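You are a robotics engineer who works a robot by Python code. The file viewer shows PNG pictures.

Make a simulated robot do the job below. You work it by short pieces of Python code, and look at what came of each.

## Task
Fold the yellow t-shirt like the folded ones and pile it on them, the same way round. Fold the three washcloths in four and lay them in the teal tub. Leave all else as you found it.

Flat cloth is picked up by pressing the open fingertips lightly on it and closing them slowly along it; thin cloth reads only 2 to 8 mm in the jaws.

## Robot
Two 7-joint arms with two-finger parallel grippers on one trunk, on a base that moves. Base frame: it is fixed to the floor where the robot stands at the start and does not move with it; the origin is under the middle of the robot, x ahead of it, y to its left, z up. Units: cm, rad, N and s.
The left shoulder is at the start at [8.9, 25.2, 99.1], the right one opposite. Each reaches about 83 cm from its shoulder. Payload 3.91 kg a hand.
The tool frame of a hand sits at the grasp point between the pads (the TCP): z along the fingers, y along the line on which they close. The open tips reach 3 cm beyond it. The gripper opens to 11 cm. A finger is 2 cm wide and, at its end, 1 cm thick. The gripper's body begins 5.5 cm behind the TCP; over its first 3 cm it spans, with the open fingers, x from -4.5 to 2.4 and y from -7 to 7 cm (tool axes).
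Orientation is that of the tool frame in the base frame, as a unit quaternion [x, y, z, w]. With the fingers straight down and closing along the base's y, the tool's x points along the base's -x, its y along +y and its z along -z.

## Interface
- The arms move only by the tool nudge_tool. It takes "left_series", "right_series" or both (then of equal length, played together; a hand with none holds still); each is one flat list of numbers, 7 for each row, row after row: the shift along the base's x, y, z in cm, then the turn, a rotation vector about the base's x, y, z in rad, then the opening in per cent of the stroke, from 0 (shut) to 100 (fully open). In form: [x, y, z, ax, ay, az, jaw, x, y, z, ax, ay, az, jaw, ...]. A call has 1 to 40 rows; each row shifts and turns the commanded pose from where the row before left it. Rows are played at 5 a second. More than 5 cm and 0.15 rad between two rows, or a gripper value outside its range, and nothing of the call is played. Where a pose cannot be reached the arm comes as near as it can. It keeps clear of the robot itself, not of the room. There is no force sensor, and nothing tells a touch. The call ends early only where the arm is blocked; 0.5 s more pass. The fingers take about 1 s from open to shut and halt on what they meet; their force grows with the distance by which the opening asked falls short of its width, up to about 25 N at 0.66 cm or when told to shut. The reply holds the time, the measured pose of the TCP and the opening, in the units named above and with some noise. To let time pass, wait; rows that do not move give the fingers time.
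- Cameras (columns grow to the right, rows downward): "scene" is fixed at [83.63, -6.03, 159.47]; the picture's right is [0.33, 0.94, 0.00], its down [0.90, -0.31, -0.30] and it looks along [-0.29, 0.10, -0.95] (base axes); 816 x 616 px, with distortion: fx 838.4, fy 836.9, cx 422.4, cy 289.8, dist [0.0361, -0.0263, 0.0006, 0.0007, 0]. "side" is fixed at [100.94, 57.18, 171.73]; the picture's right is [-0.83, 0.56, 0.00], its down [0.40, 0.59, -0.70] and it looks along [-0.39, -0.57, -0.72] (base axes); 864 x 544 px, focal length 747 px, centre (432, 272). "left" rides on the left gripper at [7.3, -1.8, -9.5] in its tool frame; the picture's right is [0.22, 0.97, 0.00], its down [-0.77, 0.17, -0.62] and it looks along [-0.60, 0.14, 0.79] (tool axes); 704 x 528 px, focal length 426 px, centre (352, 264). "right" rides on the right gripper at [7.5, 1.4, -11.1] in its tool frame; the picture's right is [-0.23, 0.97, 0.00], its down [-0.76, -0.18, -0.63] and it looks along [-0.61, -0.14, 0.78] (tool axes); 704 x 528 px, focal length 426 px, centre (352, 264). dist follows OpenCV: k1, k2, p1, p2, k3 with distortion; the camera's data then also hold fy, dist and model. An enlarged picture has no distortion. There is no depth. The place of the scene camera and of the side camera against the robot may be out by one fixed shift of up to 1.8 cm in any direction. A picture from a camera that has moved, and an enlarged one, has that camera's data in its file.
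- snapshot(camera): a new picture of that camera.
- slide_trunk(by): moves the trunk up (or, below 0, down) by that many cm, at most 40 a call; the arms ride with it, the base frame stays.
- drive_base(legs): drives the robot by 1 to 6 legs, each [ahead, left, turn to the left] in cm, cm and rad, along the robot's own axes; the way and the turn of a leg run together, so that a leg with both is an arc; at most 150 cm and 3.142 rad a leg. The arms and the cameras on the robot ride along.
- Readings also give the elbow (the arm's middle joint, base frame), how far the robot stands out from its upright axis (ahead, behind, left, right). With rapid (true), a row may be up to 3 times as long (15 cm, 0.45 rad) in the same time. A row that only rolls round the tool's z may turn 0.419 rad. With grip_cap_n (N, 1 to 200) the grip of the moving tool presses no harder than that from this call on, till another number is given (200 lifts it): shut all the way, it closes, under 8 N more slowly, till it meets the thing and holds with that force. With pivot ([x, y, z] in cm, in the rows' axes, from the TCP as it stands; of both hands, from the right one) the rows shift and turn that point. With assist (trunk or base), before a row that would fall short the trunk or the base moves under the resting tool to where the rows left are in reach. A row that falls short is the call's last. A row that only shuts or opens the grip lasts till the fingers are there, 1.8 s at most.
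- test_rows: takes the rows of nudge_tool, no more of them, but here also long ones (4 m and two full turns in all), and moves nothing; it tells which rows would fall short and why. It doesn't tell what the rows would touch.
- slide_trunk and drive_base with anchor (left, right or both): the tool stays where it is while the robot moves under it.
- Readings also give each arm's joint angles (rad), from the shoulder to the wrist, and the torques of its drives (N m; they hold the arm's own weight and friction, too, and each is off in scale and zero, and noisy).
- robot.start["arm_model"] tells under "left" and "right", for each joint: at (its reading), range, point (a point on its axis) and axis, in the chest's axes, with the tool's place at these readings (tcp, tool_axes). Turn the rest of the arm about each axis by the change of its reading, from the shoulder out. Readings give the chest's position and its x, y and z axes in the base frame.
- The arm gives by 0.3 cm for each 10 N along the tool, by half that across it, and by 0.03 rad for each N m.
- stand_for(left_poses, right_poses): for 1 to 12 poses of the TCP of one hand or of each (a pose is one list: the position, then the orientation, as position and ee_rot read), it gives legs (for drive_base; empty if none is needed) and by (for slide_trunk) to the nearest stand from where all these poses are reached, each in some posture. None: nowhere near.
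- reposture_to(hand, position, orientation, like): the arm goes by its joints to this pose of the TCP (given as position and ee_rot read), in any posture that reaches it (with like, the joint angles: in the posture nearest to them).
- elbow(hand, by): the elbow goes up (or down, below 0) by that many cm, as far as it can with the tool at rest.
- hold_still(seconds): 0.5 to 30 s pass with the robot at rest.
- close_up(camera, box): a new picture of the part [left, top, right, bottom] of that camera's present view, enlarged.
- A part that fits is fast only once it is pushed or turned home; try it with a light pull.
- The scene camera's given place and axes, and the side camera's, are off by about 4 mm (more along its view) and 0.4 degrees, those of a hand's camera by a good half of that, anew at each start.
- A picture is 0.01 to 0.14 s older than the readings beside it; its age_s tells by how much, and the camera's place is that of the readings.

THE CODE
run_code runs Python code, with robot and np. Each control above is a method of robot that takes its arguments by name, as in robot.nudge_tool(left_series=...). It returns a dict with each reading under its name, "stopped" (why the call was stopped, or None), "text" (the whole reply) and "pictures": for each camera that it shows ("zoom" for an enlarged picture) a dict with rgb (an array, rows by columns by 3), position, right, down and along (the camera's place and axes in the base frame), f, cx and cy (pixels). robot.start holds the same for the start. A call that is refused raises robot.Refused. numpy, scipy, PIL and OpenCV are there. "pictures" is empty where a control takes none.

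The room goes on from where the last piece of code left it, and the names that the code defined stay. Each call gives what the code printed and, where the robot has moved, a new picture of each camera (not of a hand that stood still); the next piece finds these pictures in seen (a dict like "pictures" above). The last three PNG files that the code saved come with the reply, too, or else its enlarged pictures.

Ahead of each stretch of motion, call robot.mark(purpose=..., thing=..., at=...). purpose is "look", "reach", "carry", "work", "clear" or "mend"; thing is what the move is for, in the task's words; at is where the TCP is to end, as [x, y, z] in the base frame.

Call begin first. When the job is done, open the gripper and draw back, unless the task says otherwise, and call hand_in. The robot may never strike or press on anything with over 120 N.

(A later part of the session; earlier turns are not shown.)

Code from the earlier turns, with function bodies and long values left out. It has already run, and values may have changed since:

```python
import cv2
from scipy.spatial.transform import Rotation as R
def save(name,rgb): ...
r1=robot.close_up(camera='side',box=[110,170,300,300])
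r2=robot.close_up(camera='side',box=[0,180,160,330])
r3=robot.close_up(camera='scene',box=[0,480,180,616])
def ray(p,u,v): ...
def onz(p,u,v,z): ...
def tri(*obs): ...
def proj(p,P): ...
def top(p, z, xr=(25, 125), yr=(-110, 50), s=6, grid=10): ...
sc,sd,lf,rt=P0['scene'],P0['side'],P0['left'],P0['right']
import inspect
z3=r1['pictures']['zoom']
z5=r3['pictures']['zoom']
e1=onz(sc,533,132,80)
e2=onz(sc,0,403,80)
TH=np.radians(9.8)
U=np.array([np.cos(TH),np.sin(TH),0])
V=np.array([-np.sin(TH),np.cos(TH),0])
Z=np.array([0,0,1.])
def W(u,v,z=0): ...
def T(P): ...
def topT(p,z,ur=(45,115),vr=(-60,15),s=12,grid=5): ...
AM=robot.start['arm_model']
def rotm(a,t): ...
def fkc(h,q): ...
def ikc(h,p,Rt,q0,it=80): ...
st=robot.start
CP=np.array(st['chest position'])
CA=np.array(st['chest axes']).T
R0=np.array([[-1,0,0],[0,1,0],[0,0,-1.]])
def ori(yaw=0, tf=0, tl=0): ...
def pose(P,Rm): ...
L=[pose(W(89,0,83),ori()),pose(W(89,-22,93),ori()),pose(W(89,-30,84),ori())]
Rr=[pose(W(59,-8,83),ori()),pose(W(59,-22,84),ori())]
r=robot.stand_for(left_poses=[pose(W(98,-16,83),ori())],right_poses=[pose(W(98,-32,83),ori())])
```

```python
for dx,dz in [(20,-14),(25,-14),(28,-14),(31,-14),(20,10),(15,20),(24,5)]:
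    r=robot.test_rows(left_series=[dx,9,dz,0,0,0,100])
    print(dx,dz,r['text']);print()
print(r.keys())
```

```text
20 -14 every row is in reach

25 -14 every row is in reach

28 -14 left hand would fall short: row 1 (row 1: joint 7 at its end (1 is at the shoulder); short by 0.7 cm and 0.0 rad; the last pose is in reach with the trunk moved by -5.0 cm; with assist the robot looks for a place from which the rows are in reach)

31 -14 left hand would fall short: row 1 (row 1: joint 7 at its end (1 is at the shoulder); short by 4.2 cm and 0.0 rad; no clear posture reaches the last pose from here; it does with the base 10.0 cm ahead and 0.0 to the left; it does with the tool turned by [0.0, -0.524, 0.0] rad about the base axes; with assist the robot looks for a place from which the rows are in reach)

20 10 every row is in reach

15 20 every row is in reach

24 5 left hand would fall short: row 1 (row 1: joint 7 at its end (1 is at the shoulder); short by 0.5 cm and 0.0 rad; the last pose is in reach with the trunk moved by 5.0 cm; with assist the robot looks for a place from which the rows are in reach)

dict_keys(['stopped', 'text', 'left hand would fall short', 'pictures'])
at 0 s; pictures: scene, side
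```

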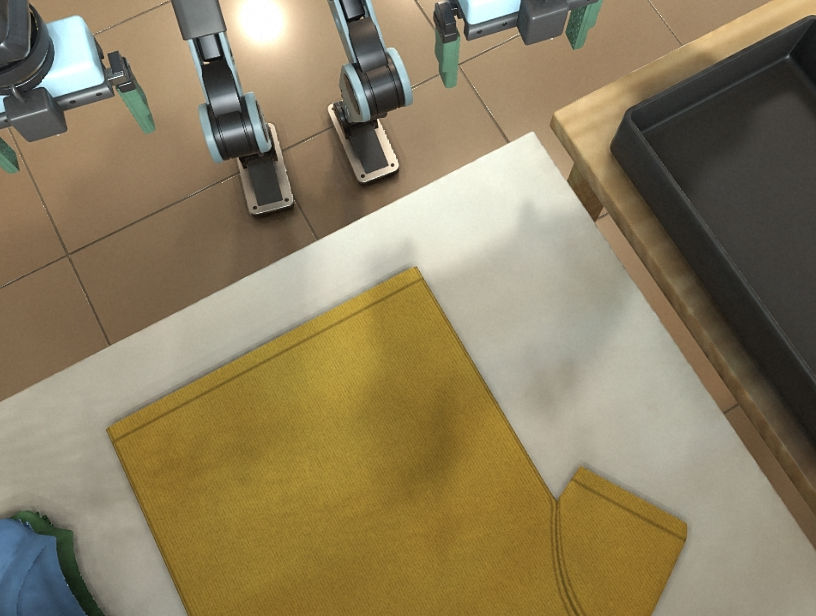

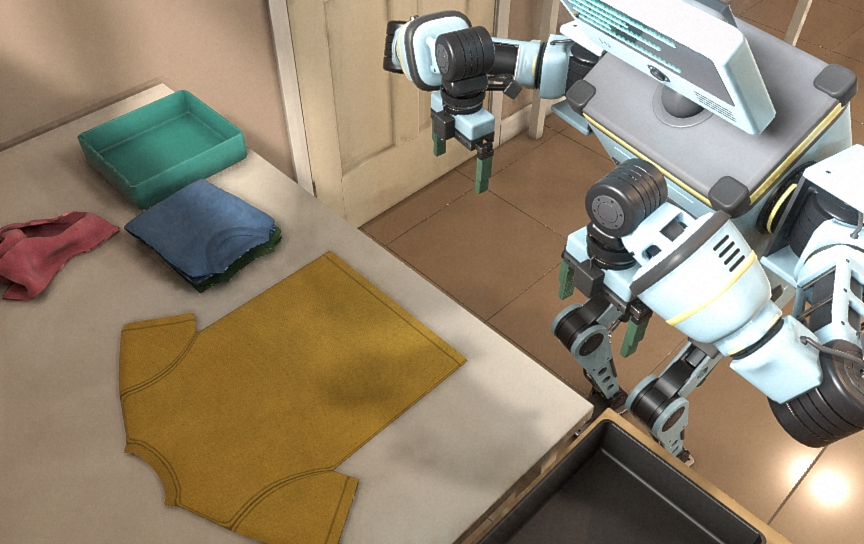

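```python
from scipy.optimize import least_squares
def f(x):
    a,b,c,d=x
    return np.r_[proj(sd,CP+CA@[a,-b,c])-[572,94],proj(sd,CP+CA@[a,b,c])-[730,208],proj(sd,CP+CA@[d,b,c])-[853,80]]
o=least_squares(f,[10,15,10,-10]);print(o.x.round(1),o.fun.round(1))
def g(x):
    a,b,c=x
    return np.r_[proj(sd,CP+CA@[a,b,c])-[755,132],proj(sd,CP+CA@[a,-b,c])-[568,20]]
o=least_squares(g,[8,15,20]);print('head low front',o.x.round(1),o.fun.round(1),CP+CA@o.x)
def chest_at(u0,v0,phi,h):
    Rb=rotm(Z,TH+np.radians(phi));bow=np.radians(36.2-1.2*h)
    return W(u0,v0,0)+Rb@np.array([7.3-.25*h,0,100.3+h]),Rb@rotm([0,1,0],bow)
def segd(a,b,c,d):
    t=np.linspace(0,1,9)[:,None];A=a+(b-a)*t;B=c+(d-c)*t
    return np.linalg.norm(A[:,None]-B[None],axis=2).min()
def caps(h,q):
    x,Rx,p,_=fkc(h,q)
    return [(p[1],p[3],6.),(p[3],p[5],6.),(p[5],x-Rx[:,2]*9,5.),(x+Rx@[-1,-5,-7.5],x+Rx@[-1,5,-7.5],3.5),(x+Rx@[7.5,0,-11],x+Rx@[3,0,-13],2.5)]
def boxd(P,lo,hi): return np.linalg.norm(np.maximum(0,np.maximum(lo-P,P-hi)),axis=1).min()
def bodyd(c):
    m=99
    for a,b,r in c[1:]:
        P=a+(b-a)*np.linspace(0,1,7)[:,None]
        m=min(m,boxd(P,np.array([-12,-17,-35]),np.array([12,17,10]))-r,boxd(P,np.array([-5,-17,10]),np.array([8,17,36]))-r)
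    return m
def evalpath(Cp,Ca,Lp,Rp,q0=None):
    q={h:np.array(AM[h]['at']) for h in('left','right')} if q0 is None else dict(q0)
    worst=0;da=99;db=99;el=9;w6=0
    for l,r_ in zip(Lp,Rp):
        c={}
        for h,(P,Rm) in(('left',l),('right',r_)):
            q[h],ep,er=ikc(h,Ca.T@(P-Cp),Ca.T@Rm,q[h]);worst=max(worst,ep+er*20)
            c[h]=caps(h,q[h]);db=min(db,bodyd(c[h]));el=min(el,q[h][3]);w6=max(w6,abs(q[h][5]))
        da=min(da,min(segd(a,b,e,f_)-r1_-r2_ for a,b,r1_ in c['left'] for e,f_,r2_ in c['right']))
    return round(worst,1),round(da,1),round(db,1),round(el,2),round(w6,2)
def arc(u,va,vb,hh,n=5,tf=0,t0=0,t1=0):
    out=[]
    for s in np.linspace(0,1,n):
        out.append((W(u,(va+vb)/2+(va-vb)/2*np.cos(np.pi*s),83+hh*np.sin(np.pi*s)),ori(0,tf,t0+(t1-t0)*s)))
    return out
for h in(0,10):
  for phi in(0,-20,-35):
    for u0 in(24,29,34):
      for v0 in(-24,-14,-4):
        Cp,Ca=chest_at(u0,v0,phi,h)
        a=evalpath(Cp,Ca,arc(89,-1,-29,11,tf=15,t1=25),arc(59,-10,-20,6,t1=25))
        b=evalpath(Cp,Ca,arc(89,-47,-19,11,tf=15,t1=-25),arc(59,-38,-28,6,t1=-25))
        c=evalpath(Cp,Ca,arc(59,-38,-28,6,t1=-25),arc(89,-47,-19,11,tf=15,t1=-25))
        print(h,phi,u0,v0,'Lflap',a,'Rflap(Lfar)',b,'Rflap(Rfar)',c)
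```

```text
), np.float64(0.78), np.float64(1.66)) Rflap(Lfar) (np.float64(66.5), np.float64(9.4), np.float64(0.3), np.float64(0.87), np.float64(1.96)) Rflap(Rfar) (np.float64(42.2), np.float64(0.1), np.float64(3.6), np.float64(0.79), np.float64(1.74))
10 0 24 -4 Lflap (np.float64(29.1), np.float64(8.9), np.float64(10.5), np.float64(0.88), np.float64(1.64)) Rflap(Lfar) (np.float64(72.8), np.float64(11.4), np.float64(1.1), np.float64(0.53), np.float64(1.99)) Rflap(Rfar) (np.float64(56.8), np.float64(0.4), np.float64(-2.8), np.float64(1.12), np.float64(1.99))
10 0 29 -24 Lflap (np.float64(0.0), np.float64(2.6), np.float64(6.0), np.float64(0.65), np.float64(1.78)) Rflap(Lfar) (np.float64(22.5), np.float64(7.5), np.float64(6.0), np.float64(1.03), np.float64(1.97)) Rflap(Rfar) (np.float64(0.0), np.float64(2.6), np.float64(6.0), np.float64(0.65), np.float64(1.81))
10 0 29 -14 Lflap (np.float64(13.2), np.float64(8.3), np.float64(6.0), np.float64(1.0), np.float64(1.75)) Rflap(Lfar) (np.float64(65.0), np.float64(0.5), np.float64(3.6), np.float64(0.68), np.float64(1.53)) Rflap(Rfar) (np.float64(38.3), np.float64(5.0), np.float64(2.1), np.float64(1.15), np.float64(1.84))
10 0 29 -4 Lflap (np.float64(19.6), np.float64(6.0), np.float64(6.6), np.float64(0.65), np.float64(1.64)) Rflap(Lfar) (np.float64(71.5), np.float64(2.6), np.float64(-0.1), np.float64(0.74), np.float64(1.99)) Rflap(Rfar) (np.float64(59.4), np.float64(2.5), np.float64(4.7), np.float64(1.4), np.float64(1.82))
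10 0 34 -24 Lflap (np.float64(0.0), np.float64(7.4), np.float64(1.4), np.float64(1.02), np.float64(1.87)) Rflap(Lfar) (np.float64(20.5), np.float64(-1.6), np.float64(1.4), np.float64(0.88), np.float64(1.51)) Rflap(Rfar) (np.float64(0.0), np.float64(7.2), np.float64(1.4), np.float64(1.02), np.float64(1.89))
10 0 34 -14 Lflap (np.float64(6.8), np.float64(5.0), np.float64(1.4), np.float64(0.87), np.float64(1.82)) Rflap(Lfar) (np.float64(63.2), np.float64(-0.8), np.float64(-0.6), np.float64(0.99), np.float64(1.49)) Rflap(Rfar) (np.float64(31.2), np.float64(6.1), np.float64(1.4), np.float64(1.4), np.float64(1.93))
10 0 34 -4 Lflap (np.float64(21.8), np.float64(2.0), np.float64(3.8), np.float64(0.98), np.float64(1.76)) Rflap(Lfar) (np.float64(68.6), np.float64(-1.7), np.float64(-1.6), np.float64(1.08), np.float64(1.72)) Rflap(Rfar) (np.float64(62.5), np.float64(3.3), np.float64(1.0), np.float64(1.63), np.float64(1.9))
10 -20 24 -24 Lflap (np.float64(37.9), np.float64(6.9), np.float64(5.2), np.float64(1.1), np.float64(1.87)) Rflap(Lfar) (np.float64(0.0), np.float64(1.8), np.float64(9.5), np.float64(0.4), np.float64(1.92)) Rflap(Rfar) (np.float64(23.9), np.float64(2.6), np.float64(9.5), np.float64(0.56), np.float64(1.61))
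10 -20 24 -14 Lflap (np.float64(0.0), np.float64(0.6), np.float64(9.2), np.float64(0.27), np.float64(1.83)) Rflap(Lfar) (np.float64(17.6), np.float64(5.1), np.float64(12.6), np.float64(0.45), np.float64(1.98)) Rflap(Rfar) (np.float64(11.7), np.float64(-3.1), np.float64(12.1), np.float64(0.49), np.float64(1.55))
10 -20 24 -4 Lflap (np.float64(9.3), np.float64(5.9), np.float64(12.3), np.float64(0.47), np.float64(1.78)) Rflap(Lfar) (np.float64(46.9), np.float64(6.9), np.float64(11.8), np.float64(0.26), np.float64(1.99)) Rflap(Rfar) (np.float64(11.1), np.float64(-7.6), np.float64(11.7), np.float64(0.41), np.float64(1.53))
10 -20 29 -24 Lflap (np.float64(35.0), np.float64(8.9), np.float64(5.0), np.float64(1.34), np.float64(1.95)) Rflap(Lfar) (np.float64(0.0), np.float64(8.1), np.float64(5.2), np.float64(0.88), np.float64(1.93)) Rflap(Rfar) (np.float64(17.0), np.float64(0.1), np.float64(6.0), np.float64(0.8), np.float64(1.84))
10 -20 29 -14 Lflap (np.float64(0.0), np.float64(8.0), np.float64(4.9), np.float64(0.85), np.float64(1.9)) Rflap(Lfar) (np.float64(8.7), np.float64(7.7), np.float64(8.3), np.float64(0.61), np.float64(1.95)) Rflap(Rfar) (np.float64(5.4), np.float64(-1.2), np.float64(8.3), np.float64(0.73), np.float64(1.63))
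10 -20 29 -4 Lflap (np.float64(6.5), np.float64(7.7), np.float64(8.0), np.float64(0.59), np.float64(1.85)) Rflap(Lfar) (np.float64(45.0), np.float64(10.3), np.float64(11.5), np.float64(0.78), np.float64(1.97)) Rflap(Rfar) (np.float64(8.9), np.float64(-3.7), np.float64(11.5), np.float64(0.78), np.float64(1.62))
10 -20 34 -24 Lflap (np.float64(62.9), np.float64(7.5), np.float64(-1.6), np.float64(1.53), np.float64(1.86)) Rflap(Lfar) (np.float64(0.0), np.float64(10.2), np.float64(0.9), np.float64(1.13), np.float64(1.93)) Rflap(Rfar) (np.float64(21.0), np.float64(3.1), np.float64(1.7), np.float64(1.17), np.float64(1.86))
10 -20 34 -14 Lflap (np.float64(0.0), np.float64(9.5), np.float64(0.6), np.float64(1.11), np.float64(1.81)) Rflap(Lfar) (np.float64(6.2), np.float64(10.9), np.float64(4.0), np.float64(0.93), np.float64(1.97)) Rflap(Rfar) (np.float64(5.3), np.float64(0.6), np.float64(4.0), np.float64(1.13), np.float64(1.76))
10 -20 34 -4 Lflap (np.float64(7.5), np.float64(11.1), np.float64(3.7), np.float64(0.93), np.float64(1.91)) Rflap(Lfar) (np.float64(43.0), np.float64(11.1), np.float64(7.2), np.float64(1.06), np.float64(1.97)) Rflap(Rfar) (np.float64(30.6), np.float64(1.2), np.float64(5.1), np.float64(1.16), np.float64(1.74))
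10 -35 24 -24 Lflap (np.float64(69.3), np.float64(24.9), np.float64(3.7), np.float64(1.49), np.float64(1.92)) Rflap(Lfar) (np.float64(10.1), np.float64(9.3), np.float64(6.8), np.float64(1.14), np.float64(1.83)) Rflap(Rfar) (np.float64(39.3), np.float64(2.4), np.float64(7.5), np.float64(1.09), np.float64(1.7))
10 -35 24 -14 Lflap (np.float64(35.7), np.float64(9.4), np.float64(5.5), np.float64(1.11), np.float64(1.93)) Rflap(Lfar) (np.float64(39.0), np.float64(-3.8), np.float64(10.7), np.float64(0.15), np.float64(1.9)) Rflap(Rfar) (np.float64(29.1), np.float64(-3.1), np.float64(10.7), np.float64(0.91), np.float64(1.58))
10 -35 24 -4 Lflap (np.float64(0.7), np.float64(3.6), np.float64(10.3), np.float64(0.3), np.float64(1.89)) Rflap(Lfar) (np.float64(12.8), np.float64(6.2), np.float64(15.4), np.float64(0.61), np.float64(1.91)) Rflap(Rfar) (np.float64(28.2), np.float64(-6.1), np.float64(15.6), np.float64(1.03), np.float64(1.55))
10 -35 29 -24 Lflap (np.float64(69.4), np.float64(7.8), np.float64(2.1), np.float64(1.68), np.float64(1.87)) Rflap(Lfar) (np.float64(3.4), np.float64(7.6), np.float64(1.8), np.float64(1.35), np.float64(1.89)) Rflap(Rfar) (np.float64(28.2), np.float64(-2.0), np.float64(7.2), np.float64(0.64), np.float64(1.98))
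10 -35 29 -14 Lflap (np.float64(28.3), np.float64(11.0), np.float64(2.1), np.float64(1.33), np.float64(1.94)) Rflap(Lfar) (np.float64(0.0), np.float64(9.1), np.float64(7.0), np.float64(0.77), np.float64(1.94)) Rflap(Rfar) (np.float64(18.8), np.float64(-3.1), np.float64(7.0), np.float64(0.41), np.float64(1.62))
10 -35 29 -4 Lflap (np.float64(0.0), np.float64(9.2), np.float64(6.6), np.float64(0.74), np.float64(1.8)) Rflap(Lfar) (np.float64(26.2), np.float64(3.9), np.float64(12.2), np.float64(0.28), np.float64(1.97)) Rflap(Rfar) (np.float64(16.9), np.float64(-6.4), np.float64(11.4), np.float64(0.53), np.float64(1.55))
10 -35 34 -24 Lflap (np.float64(71.0), np.float64(6.7), np.float64(-1.6), np.float64(1.84), np.float64(1.91)) Rflap(Lfar) (np.float64(3.4), np.float64(5.5), np.float64(-2.0), np.float64(1.51), np.float64(1.91)) Rflap(Rfar) (np.float64(26.1), np.float64(-2.1), np.float64(3.5), np.float64(0.95), np.float64(1.98))
10 -35 34 -14 Lflap (np.float64(25.5), np.float64(10.4), np.float64(0.0), np.float64(1.5), np.float64(1.86)) Rflap(Lfar) (np.float64(0.0), np.float64(11.9), np.float64(3.3), np.float64(1.02), np.float64(1.98)) Rflap(Rfar) (np.float64(16.4), np.float64(-0.8), np.float64(3.3), np.float64(0.9), np.float64(1.67))
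10 -35 34 -4 Lflap (np.float64(0.0), np.float64(12.0), np.float64(2.8), np.float64(0.99), np.float64(1.84)) Rflap(Lfar) (np.float64(5.1), np.float64(9.4), np.float64(8.5), np.float64(0.65), np.float64(1.96)) Rflap(Rfar) (np.float64(5.7), np.float64(-3.4), np.float64(8.5), np.float64(0.88), np.float64(1.55))
at 0 s; pictures: none, as the robot has not moved
```

```python
np.set_printoptions(precision=2,suppress=True,linewidth=150,legacy='1.25')
o=least_squares(f,[10,15,10,-10]);print(o.x.round(1),o.fun.round(1))
o=least_squares(g,[8,15,20]);print('head low front',o.x.round(1),o.fun.round(1),CP+CA@o.x)
for h in(0,8,16,24):
    for u0 in(27,30,33,36):
        Cp,Ca=chest_at(u0,-24,0,h)
        a=evalpath(Cp,Ca,arc(89,-1,-29,11,tf=15,t1=25),arc(59,-10,-20,6,t1=25))
        Lp=[(W(u,-17.5,z),ori(90,t)) for u,z,t in[(59,83,0),(68,96,0),(80,100,10),(97,85,10)]]
        Rp=[(W(u,-30.5,z),ori(-90,t)) for u,z,t in[(59,83,0),(68,96,0),(80,100,10),(97,85,10)]]
        b=evalpath(Cp,Ca,Lp,Rp)
        print(h,u0,a,b)
print(robot.test_rows(left_series=[-20,-10,-14,0,0,0,100])['text'])
print(robot.test_rows(left_series=[-15,-10,-14,0,0,0,100])['text'])
print(robot.test_rows(left_series=[-24,-10,-14,0,0,0,100])['text'])
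```

```text
[ 10.5  16.4  13.4 -12.1] [-1.5  2.2  1.8 -1.4 -0.5 -0.5]
head low front [ 4.4 17.  25.7] [ 0.  -0.1 -0.   0.1] [ 26.07  17.01 118.4 ]
0 27 (0.0, 2.1, -0.3, 0.77, 1.94) (0.0, -4.7, 3.1, 0.84, 1.88)
0 30 (0.0, 5.6, -2.5, 0.99, 1.86) (0.0, -4.7, 0.1, 1.07, 1.88)
0 33 (0.0, 5.7, -3.2, 1.15, 1.89) (16.5, -7.7, -1.1, 1.26, 1.99)
0 36 (3.6, 1.5, -5.6, 1.29, 1.92) (18.5, -5.8, -3.1, 1.42, 1.98)
8 27 (1.2, 2.4, 6.3, 0.67, 1.79) (0.0, -4.7, 8.7, 0.65, 1.75)
8 30 (0.0, 4.8, 3.5, 0.81, 1.84) (0.0, -4.7, 6.0, 0.94, 1.74)
8 33 (0.0, 7.4, 0.8, 1.01, 1.89) (14.8, -4.7, 3.3, 1.16, 1.98)
8 36 (0.0, 5.1, -1.8, 1.17, 1.93) (16.8, -8.0, 5.9, 1.33, 1.98)
16 27 (6.0, 3.8, 10.6, 0.77, 1.62) (1.2, -5.0, 13.6, 0.43, 1.62)
16 30 (2.9, 2.9, 7.7, 0.66, 1.68) (0.0, -4.7, 10.8, 0.65, 1.6)
16 33 (0.0, 4.7, 4.9, 0.73, 1.73) (0.0, -4.7, 7.9, 0.94, 1.58)
16 36 (0.0, 7.1, 2.0, 0.95, 1.79) (0.0, -4.7, 5.0, 1.15, 1.55)
24 27 (7.7, 1.3, 11.7, 0.41, 1.43) (6.8, -4.7, 14.3, 0.63, 1.47)
24 30 (7.6, 4.0, 8.7, 0.69, 1.48) (2.9, -4.8, 11.4, 0.46, 1.45)
24 33 (7.7, 7.0, 5.7, 0.94, 1.54) (0.0, -4.7, 8.4, 0.45, 1.42)
24 36 (0.5, 3.6, 2.7, 0.54, 1.61) (0.0, -4.7, 5.4, 0.83, 1.4)
left hand would fall short: row 1 (row 1: the arm would meet the robot's body; short by 5.4 cm and 0.0 rad; the last pose is in reach with the trunk moved by 5.0 cm; with assist the robot looks for a place from which the rows are in reach)
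every row is in reach
left hand would fall short: row 1 (row 1: the arm would meet the robot's body; short by 12.8 cm and 0.0 rad; the last pose is in reach with the trunk moved by 15.0 cm; with assist the robot looks for a place from which the rows are in reach)
at 0 s; pictures: scene, side
```

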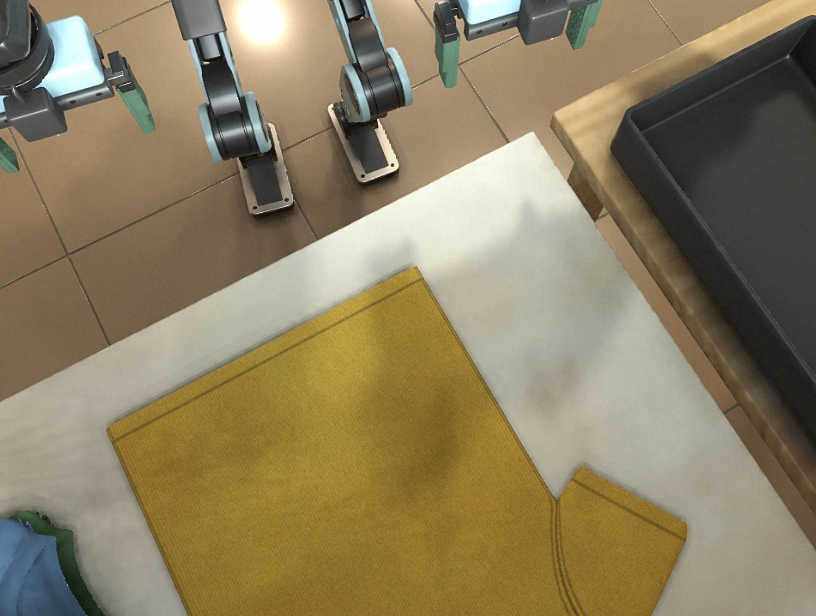

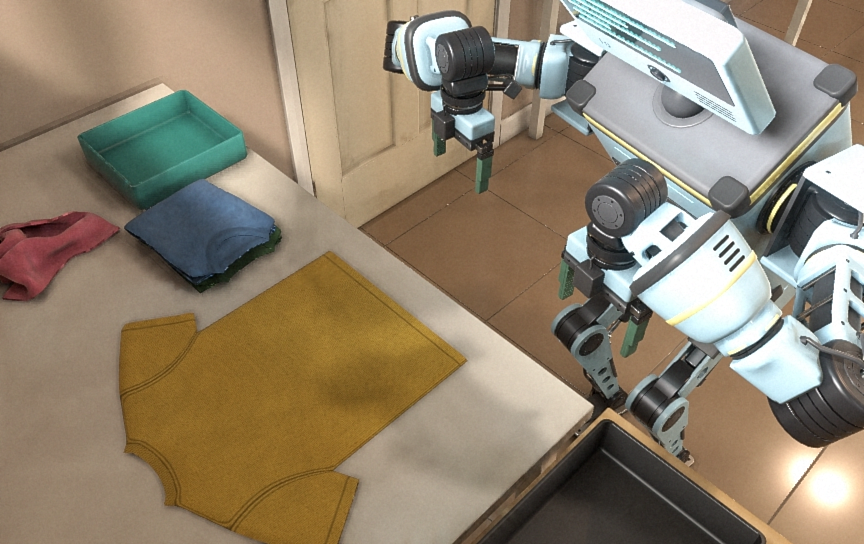

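```python
def show(r):
    for k in('t','stopped','left_position','left_ee_rot','left_gripper_width','right_position','right_ee_rot','right_gripper_width','robot x, y, heading','chest position','chest axes','stands out','trunk travel left (down, up)'):
        if k in r: print(k,r[k])
robot.mark(purpose='reach',thing='yellow t-shirt',at=list(W(89,0,83)))
last=robot.slide_trunk(by=12);show(last)
```

```text
t 2.0
stopped None
left_position [45.98, 16.2, 109.34]
left_ee_rot [-0.002, 1.0, 0.002, 0.001]
left_gripper_width 11.0
right_position [40.14, -22.12, 106.87]
right_ee_rot [-0.002, 1.0, -0.002, -0.002]
right_gripper_width 11.0
robot x, y, heading [-0.15, 0.0, 0.001]
chest position [5.26, -0.0, 111.53]
chest axes [[0.8715, 0.0, -0.4903], [0.0, 1.0, 0.0001], [0.4903, -0.0001, 0.8715]]
stands out [50.0, 30.0, 50.0, 56.0]
trunk travel left (down, up) [-37.0, 14.4]
at 2 s; pictures: scene, right, left, side
```

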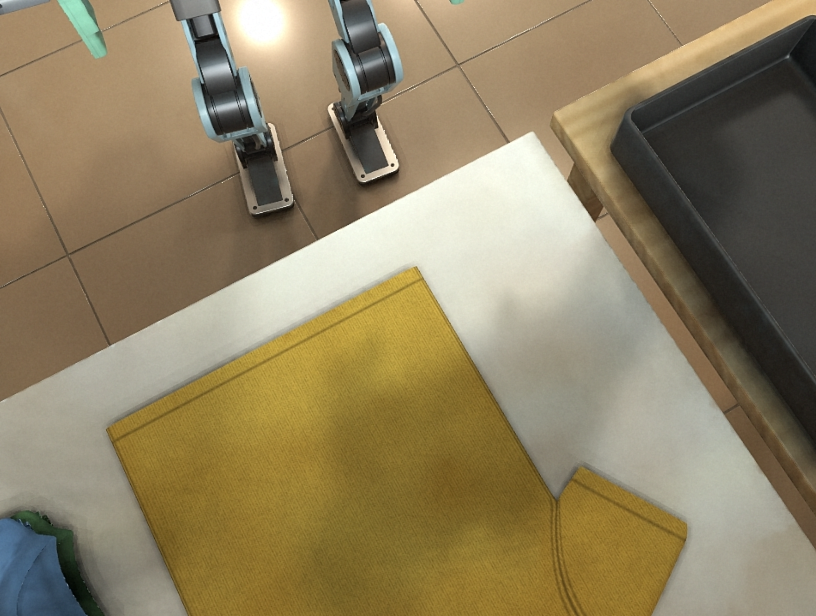

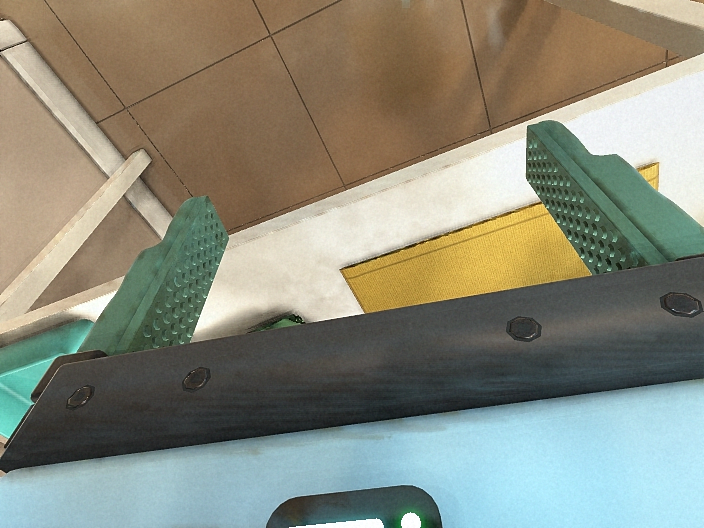

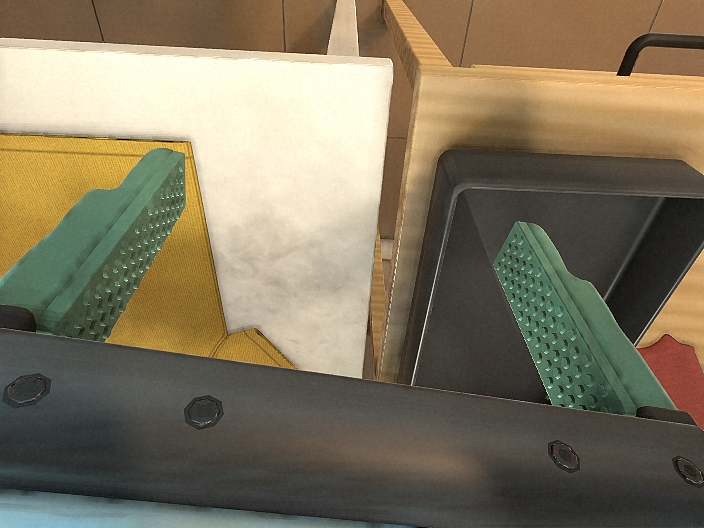

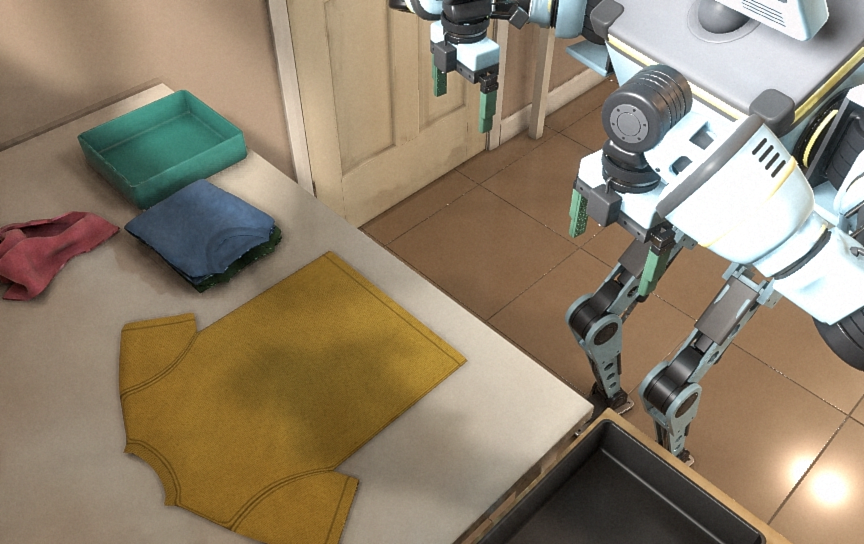

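```python
P1=dict(seen)
r=robot.close_up(camera='left',box=[560,300,704,440]);save('a.png',r['pictures']['zoom']['rgb'])
print(onz(P1['left'],670,335,80),onz(P1['left'],700,400,80))
L1,R1=P1['left'],P1['right']
print('hem L',tri((L1,190,141),(R1,659,162)), tri((sc,417,267),(sd,466,361)))
print('table corner',tri((L1,392,66),(lf,407,114)))
print('hem R',onz(R1,340,269,80.2),onz(sc,107,430,80.2),onz(sd,330,251,80.2))
print('sleeve',onz(L1,255,327,80.2),onz(sc,583,466,80.2))
save('b.png',topT(L1,80.2,(40,100),(-50,70),8))
save('c.png',topT(R1,80.2,(40,100),(-90,30),8))
```

```text
[70.72 65.88 80.  ] [82.66 80.63 80.  ]
hem L (array([56.56,  3.5 , 80.92]), [0.38, 0.38]) (array([57.41,  2.47, 80.2 ]), [0.07, 0.07])
table corner (array([46.72, 19.86, 80.13]), [0.03, 0.03])
hem R [ 62.5  -28.95  80.2 ] [ 63.29 -30.28  80.2 ] [ 62.85 -30.42  80.2 ]
sleeve [81.32 11.39 80.2 ] [81.01 10.63 80.2 ]
at 2 s; pictures: a.png, b.png, c.png
```

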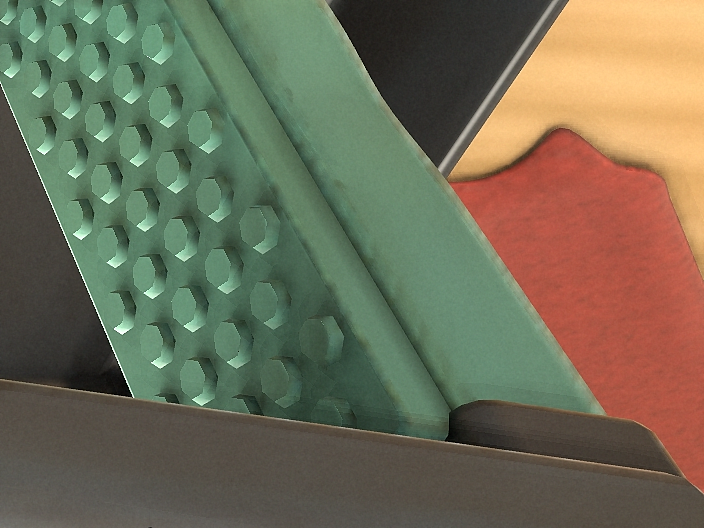

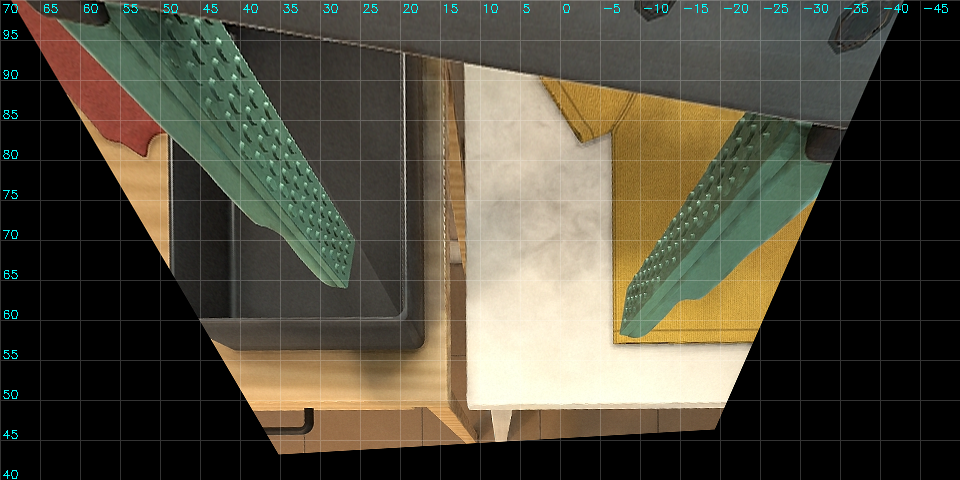

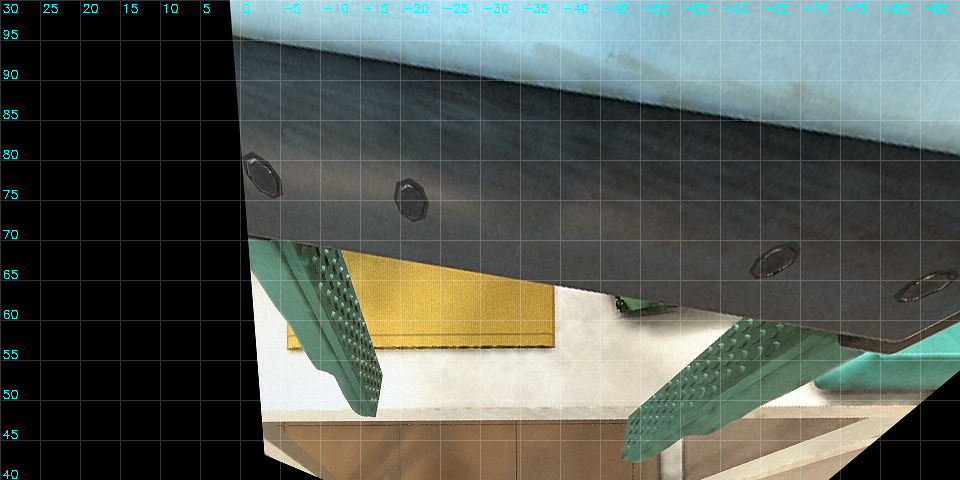

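```python
def chest_at(u0,v0,phi,h):
    Rb=rotm(Z,TH+np.radians(phi));bow=np.radians(36.2-.57*h)
    return W(u0,v0,0)+Rb@np.array([7.5-.175*h,0,100.3+.935*h]),Rb@rotm([0,1,0],bow)
for u0 in(27,29,31,33):
    Cp,Ca=chest_at(u0,-23.2,0,12)
    a=evalpath(Cp,Ca,arc(89,0,-28,11,tf=15,t1=25),arc(59,-9,-19,6,t1=25,tf=-10))
    a2=evalpath(Cp,Ca,arc(89,0,-28,11,tf=0,t1=25),arc(59,-9,-19,6,t1=25))
    Lp=[(W(u,-16,z),ori(90,t)) for u,z,t in[(59,83,0),(68,96,0),(80,100,10),(97,85,10)]]
    Rp=[(W(u,-30.5,z),ori(-90,t)) for u,z,t in[(59,83,0),(68,96,0),(80,100,10),(97,85,10)]]
    b=evalpath(Cp,Ca,Lp,Rp)
    print(u0,a,a2,b)
for x in(28,26,24):
    print(x,robot.test_rows(right_series=[x-40.14,24,-24,0,0,0,100])['text'])
```

```text
27 (1.4, -0.4, 9.1, 0.65, 1.76) (6.3, 2.6, 7.1, 0.49, 1.86) (0.0, -4.7, 9.8, 0.65, 1.76)
29 (0.0, 0.7, 7.4, 0.69, 1.79) (6.3, 6.3, 5.4, 0.74, 1.88) (0.0, -4.7, 8.1, 0.86, 1.74)
31 (0.0, 2.7, 5.6, 0.86, 1.83) (1.4, 5.0, 3.6, 0.59, 1.9) (0.0, -4.7, 6.4, 1.02, 1.73)
33 (0.0, 4.3, 3.9, 0.99, 1.86) (0.0, 6.0, 1.9, 0.62, 1.92) (14.5, -4.7, 4.6, 1.15, 1.98)
28 every row is in reach
26 every row is in reach
24 every row is in reach
at 2 s; pictures: scene, side
```

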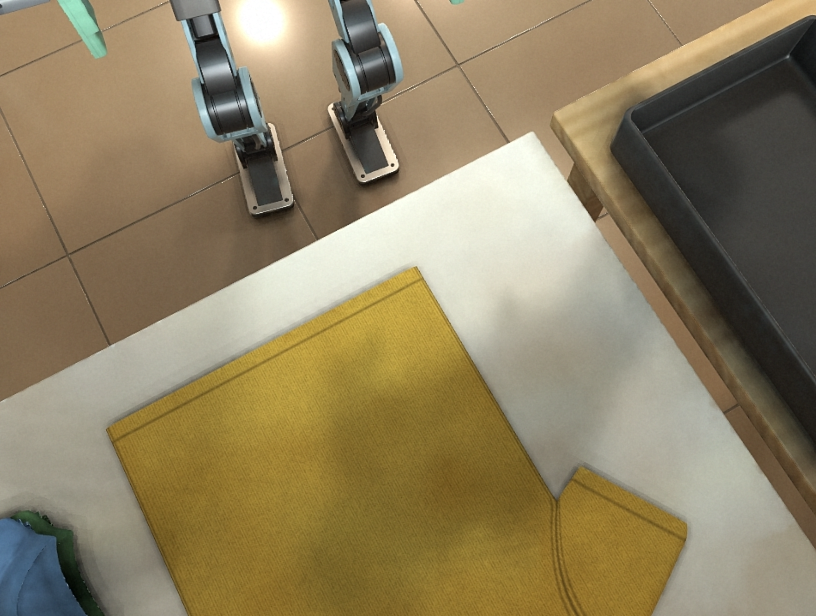

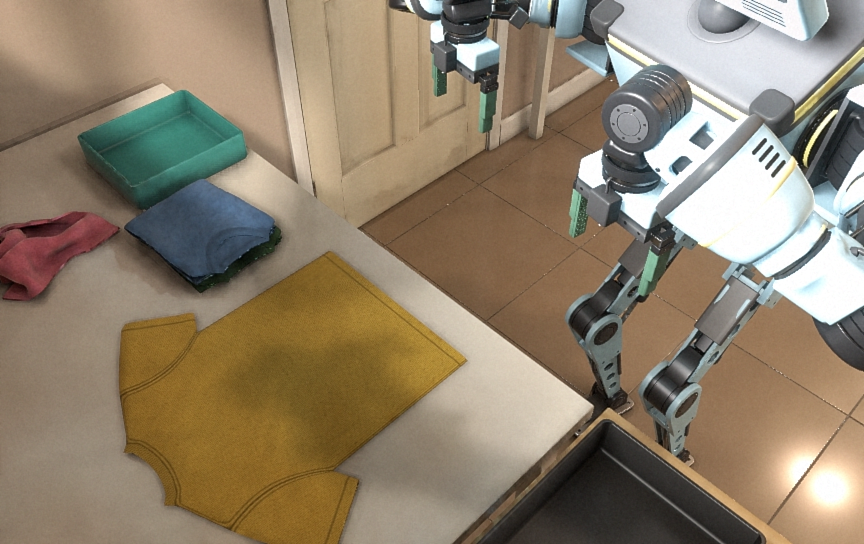

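```python
def leg_to(u,v,phi,cur):
    x,y,hd=cur;P=W(u,v);th=TH+np.radians(phi)-hd
    d=rotm(Z,-hd)[:2,:2]@(P[:2]-[x,y])
    if abs(th)>1e-4:
        M=np.array([[np.sin(th),-(1-np.cos(th))],[1-np.cos(th),np.sin(th)]])/th
        d=np.linalg.solve(M,d)
    return [float(d[0]),float(d[1]),float(th)]
lg=leg_to(32,-23.2,0,last['robot x, y, heading']);print(lg)
last=robot.drive_base(legs=[lg]);show(last)
print(T(list(last['robot x, y, heading'][:2])+[0]))
```

```text
[34.044973685520716, -20.4362984571185, 0.1700422666954443]
t 4.8
stopped None
left_position [78.5, 6.4, 109.41]
left_ee_rot [-0.085, 0.996, 0.002, 0.001]
left_gripper_width 11.0
right_position [79.18, -32.25, 106.96]
right_ee_rot [-0.084, 0.996, -0.002, -0.001]
right_gripper_width 11.0
robot x, y, heading [35.7, -17.77, 0.167]
chest position [41.14, -16.3, 111.54]
chest axes [[0.8593, 0.1447, -0.4905], [-0.166, 0.9861, 0.0001], [0.4838, 0.0813, 0.8714]]
stands out [50.0, 30.0, 50.0, 56.0]
trunk travel left (down, up) [-37.0, 14.4]
[ 32.15 -23.59   0.  ]
at 5 s; pictures: scene, right, left, side
```

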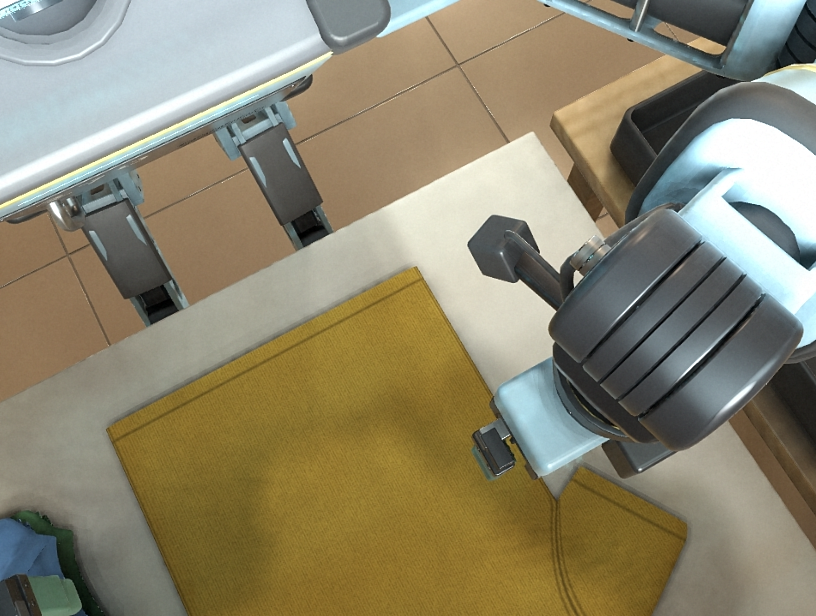

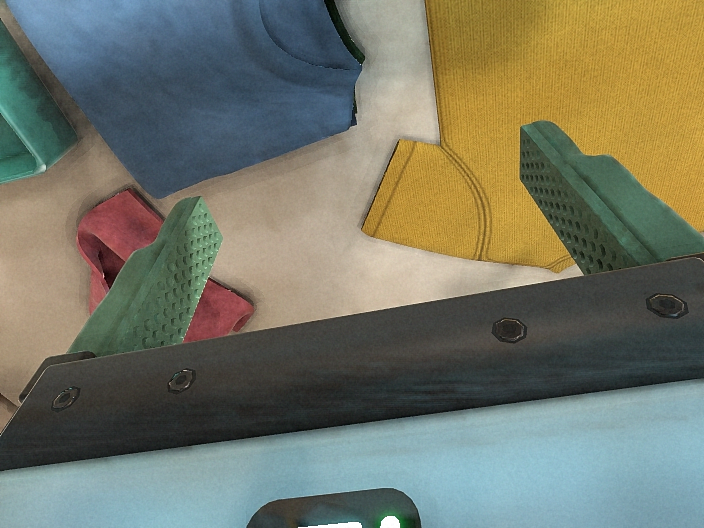

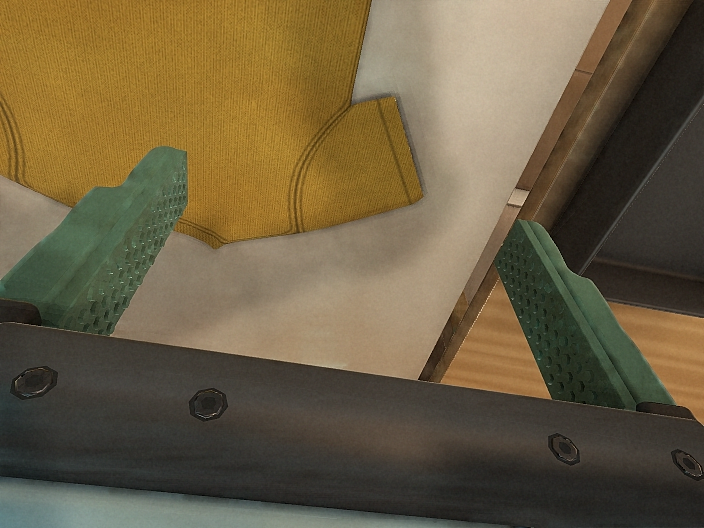

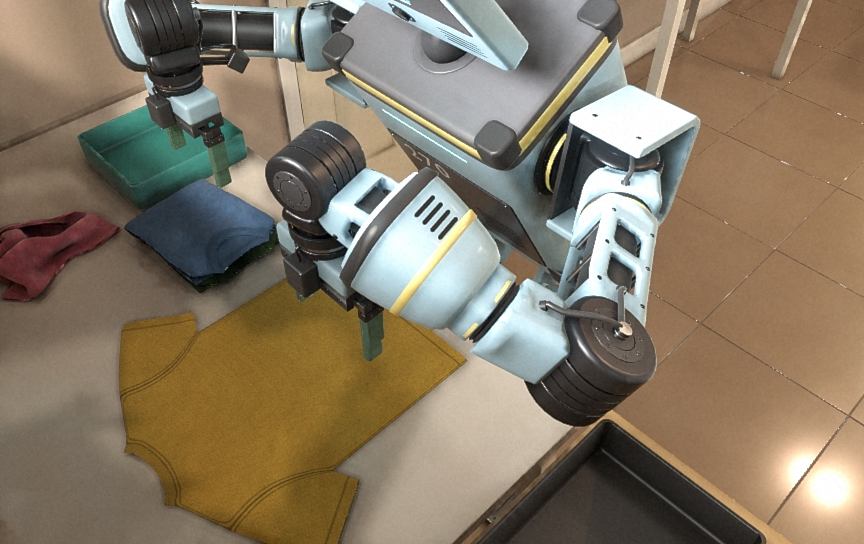

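```python
P2=dict(seen);L2,R2=P2['left'],P2['right']
obs={
'hemL':[('sc',417,267),('sd',466,361),(L1,190,141),(R1,659,162)],
'hemR':[('sc',107,430),('sd',330,251),(R1,340,269)],
'slLlow':[('sc',583,466),('sd',359,478),(L1,255,327),(L2,395,96)],
'pitL':[('sc',556,500),('sd',335,470),(L1,227,335),(L2,352,105)],
'slRlow':[('sd',194,313),(R2,400,139)],
'pitR':[('sd',198,332),(R2,440,146)],
'colL':[('sd',167,505),(L2,218,249)],
'colR':[('sd',125,451),(R2,557,272)],
'tc':[('sc',533,132),('sd',594,405),(lf,407,114),(L1,392,66)],
}
def shifted(p,d,rv=(0,0,0)):
    q=dict(p);q['position']=np.array(p['position'])+d;Rm=R.from_rotvec(rv).as_matrix()
    for k in('right','down','along'):q[k]=Rm@np.array(p[k])
    return q
names=list(obs)
def res(x):
    cams={'sc':shifted(sc,x[:3]+x[3:6],x[6:9]),'sd':shifted(sd,x[:3]+x[9:12],x[12:15])}
    out=[x[3:6]/.4,x[9:12]/.4,x[6:9]/.007,x[12:15]/.007,x[:3]/1.2]
    for i,n in enumerate(names):
        P=np.r_[x[16+2*i:18+2*i],x[15]-(0.25 if n=='tc' else 0)]
        for c,u,v in obs[n]:
            out.append((proj(cams[c] if isinstance(c,str) else c,P)-[u,v])/(1.2 if isinstance(c,str) else 4))
    return np.concatenate(out)
x0=np.r_[np.zeros(15),80.2,np.concatenate([onz(sd,*[o for o in obs[n] if o[0]=='sd'][0][1:],80.2)[:2] for n in names])]
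o=least_squares(res,x0);x=o.x
print('shift',x[:3],'z',x[15],'cost',o.cost)
for i,n in enumerate(names):
    print(n,T(np.r_[x[16+2*i:18+2*i],x[15]])[:2],[T(onz(c,u,v,x[15]))[:2] for c,u,v in obs[n] if not isinstance(c,str)])
print(tri((L1,255,327),(L2,395,96)),tri((L1,227,335),(L2,352,105)))
CAL=x[:15].copy()
def cal(name,p):
    if name=='scene':return shifted(p,CAL[:3]+CAL[3:6],CAL[6:9])
    if name=='side':return shifted(p,CAL[:3]+CAL[9:12],CAL[12:15])
    return p
save('b.png',topT(L2,80.3,(60,135),(-50,40),9))
save('c.png',topT(R2,80.3,(60,135),(-100,-10),9))
```

```text
shift [-0.44  0.32 -0.35] z 80.67526060469373 cost 12.42720840098116
hemL [56.76 -6.26] [array([56.83, -6.44]), array([56.07, -6.03])]
hemR [ 56.79 -39.25] [array([ 56.31, -39.  ])]
slLlow [81.22 -2.46] [array([81.56, -2.49]), array([81.55, -2.6 ])]
pitL [82.64 -6.06] [array([83.28, -6.28]), array([83.14, -6.09])]
slRlow [ 81.26 -43.05] [array([ 81.08, -42.75])]
pitR [ 82.88 -39.32] [array([ 82.59, -39.27])]
colL [101.45 -17.03] [array([101.86, -17.16])]
colR [101.41 -27.97] [array([100.8 , -27.83])]
tc [49.35 11.78] [array([49.23, 11.57]), array([49.31, 11.53])]
(array([80.83, 11.38, 80.62]), [0.05, 0.05]) (array([82.87,  8.07, 80.93]), [0.05, 0.05])
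at 5 s; pictures: b.png, c.png
```

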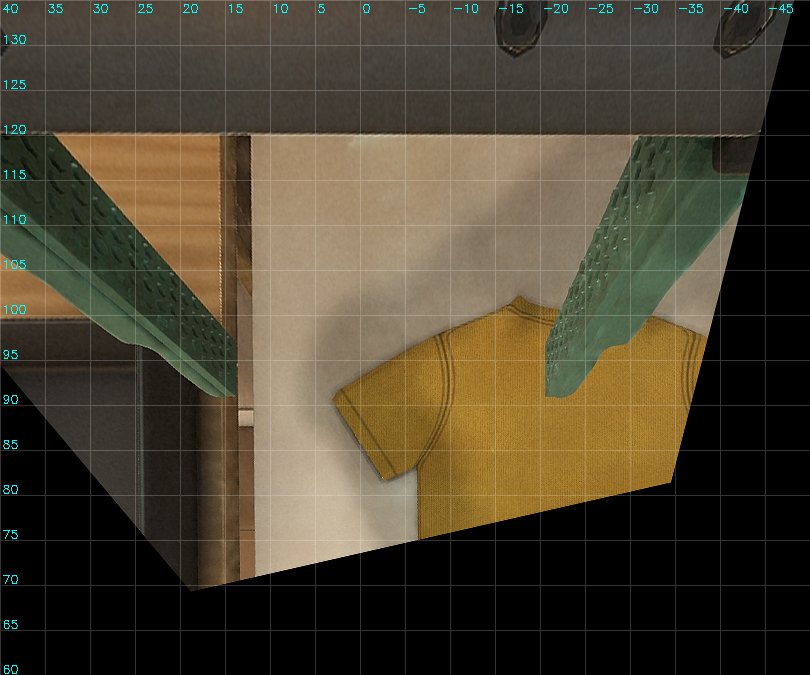

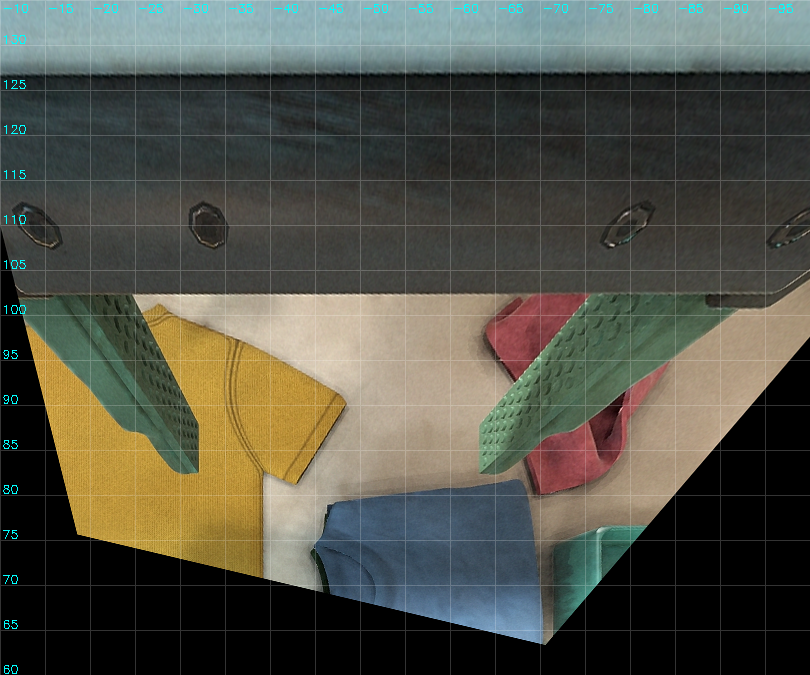

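```python
from scipy.spatial.transform import Slerp
from scipy.interpolate import PchipInterpolator
CMD={}
def sync(r,hands=('left','right'),jaw=True):
    for h in hands:
        j=CMD[h][2] if (h in CMD) else 100
        CMD[h]=(np.array(r[h+'_position'],float),R.from_quat(r[h+'_ee_rot']).as_matrix(),j)
sync(last)
def J(w): return float(np.clip(w/11*100,0,100))
def ease(n):
    t=np.arange(1,n+1)/n
    return .35*t+.65*(1-np.cos(np.pi*t))/2
def path(start,wps,n,knots=None,smooth=True):
    pts=[start]+list(wps)
    P=np.array([p[0] for p in pts]);Rs=R.from_matrix([p[1] for p in pts]);Js=np.array([p[2] for p in pts],float)
    if knots is None:
        d=np.linalg.norm(np.diff(P,axis=0),axis=1)+20*(Rs[1:]*Rs[:-1].inv()).magnitude()+.3
        knots=np.r_[0,np.cumsum(d)]/d.sum()
    s=ease(n) if smooth else np.arange(1,n+1)/n
    s=np.clip(s,0,1);knots=np.array(knots,float);knots[-1]=1.0
    Pi=PchipInterpolator(knots,P)(s);Ri=Slerp(knots,Rs)(s).as_matrix();Ji=np.interp(s,knots,Js)
    return [(Pi[i],Ri[i],Ji[i]) for i in range(n)]
def rows(start,ps):
    out=[];p0,r0,_=start
    for p,rm,j in ps:
        out+=list(p-p0)+list(R.from_matrix(rm@r0.T).as_rotvec())+[float(np.clip(j,0,100))];p0,r0=p,rm
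    return [float(round(v,5)) for v in out]
def args(L,Rr,starts=None):
    a={};starts=starts or CMD
    if L:a['left_series']=rows(starts['left'],L)
    if Rr:a['right_series']=rows(starts['right'],Rr)
    return a
def test(L=None,Rr=None):
    print('TEST:',robot.test_rows(**args(L,Rr))['text'])
def brief(r):
    print('t',r['t'],'stopped',r['stopped'])
    for h in('left','right'):
        P=np.array(r[h+'_position']);e=R.from_matrix(R.from_quat(r[h+'_ee_rot']).as_matrix()@CMD[h][1].T).magnitude()
        print(h,'T',T(P),'err',T(P-CMD[h][0]),'rot',round(e,3),'w',r[h+'_gripper_width'],'tq',r[h+'_joint torques'])
    for k in r:
        if 'short' in k:print(k,r[k])
def go(L=None,Rr=None,quiet=False,**kw):
    global last
    last=robot.nudge_tool(**args(L,Rr),**kw)
    if L:CMD['left']=L[-1]
    if Rr:CMD['right']=Rr[-1]
    if not quiet or last['stopped']:brief(last)
    return last
def tipP(u,v,z,Rm,j):
    # pose whose point between the fingertips is at (u,v,z)
    return (W(u,v,z)-3*Rm[:,2],Rm,j)
ZT=80.3
# left flap: left hand at sleeve tip, right hand at hem corner (closing along the diagonal)
oL=ori(10,15);oR=ori(35,0)
print(T(oR[:,1]),T(oL[:,1]))
gL=tipP(89.7,0.3,ZT+3.5,oL,J(4.8));gR=tipP(58.9,-8.3,ZT+3.5,oR,J(4.5))
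La=path(CMD['left'],[tipP(89.7,0.3,ZT+12,oL,J(5.5)),gL],16)
Ra=path(CMD['right'],[tipP(62,-16,ZT+11,ori(25,0),J(5.5)),gR],16)
test(La,Ra)
def foldarc(p0,p1,hh,o0,o1,j=0,n=8):
    out=[];S=Slerp([0,1],R.from_matrix([o0,o1]))
    p0=np.array(p0,float);p1=np.array(p1,float)
    for s in np.arange(1,n+1)/n:
        p=p0+(p1-p0)*(1-np.cos(np.pi*s))/2;p[2]+=hh*np.sin(np.pi*s)
        out.append(tipP(*p,S(s).as_matrix(),j))
    return out
Lf=foldarc((89.7,-2,ZT),(89.7,-25,ZT+1.5),10,oL,ori(-10,15,25))
Rf=foldarc((59.5,-9.5,ZT),(59.5,-18,ZT+1.5),4,oR,ori(-35,0,25))
test(La+Lf,Ra+Rf)
```

```text
[-0.57  0.82  0.  ] [-0.17  0.98 -0.04]
TEST: every row is in reach
TEST: every row is in reach
at 5 s; pictures: scene, side
```

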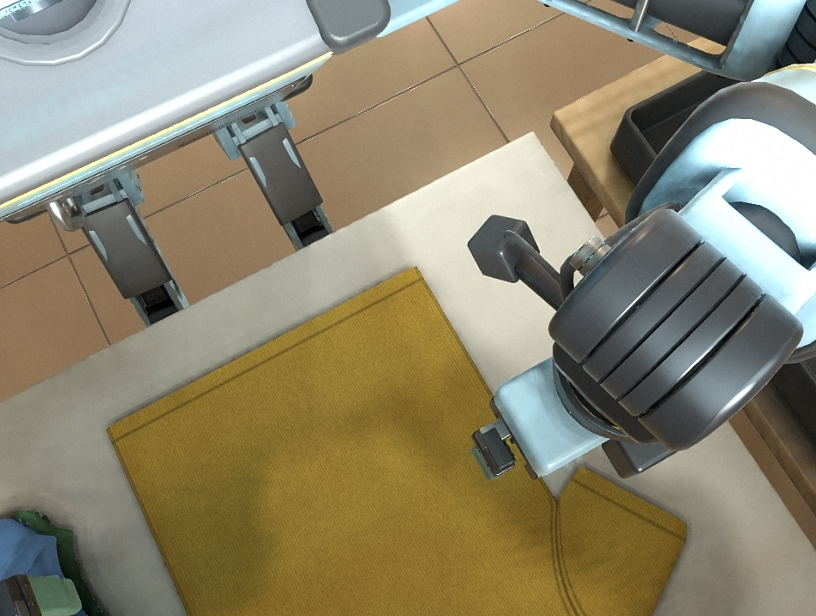

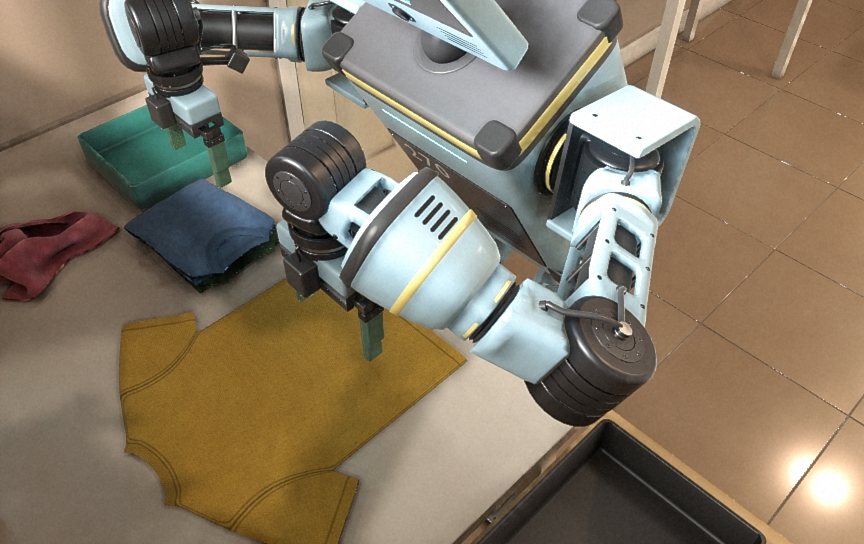

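```python
def o2(yaw=0,pitch=0,roll=0):
    return rotm(Z,TH+np.radians(yaw))@rotm([0,1,0],-np.radians(pitch))@rotm([1,0,0],np.radians(roll))@R0
oL=o2(0,15);oR=o2(35,0)
gL=tipP(89.9,0.0,ZT+2.5,oL,J(4.8));gR=tipP(58.9,-8.8,ZT+2.5,oR,J(4.5))
La=path(CMD['left'],[tipP(89.5,0.0,ZT+11,oL,J(5.5)),gL],17)
Ra=path(CMD['right'],[tipP(61,-14,ZT+10,o2(28,0),J(5.5)),gR],17)
robot.mark(purpose='reach',thing='yellow t-shirt',at=list(gL[0]))
go(La,Ra)
```

```text
t 8.8 stopped None
left T [89.12  0.   85.7 ] err [-0.  0.  0.] rot 0.006 w 4.8 tq [16.7, 1.03, 9.26, 1.13, 0.12, -0.08, 0.1]
right T [58.86 -8.82 85.84] err [-0.04 -0.02  0.04] rot 0.005 w 4.46 tq [18.05, 0.27, 7.03, 0.12, 0.04, -0.01, 0.03]
at 9 s; pictures: scene, right, left, side
```

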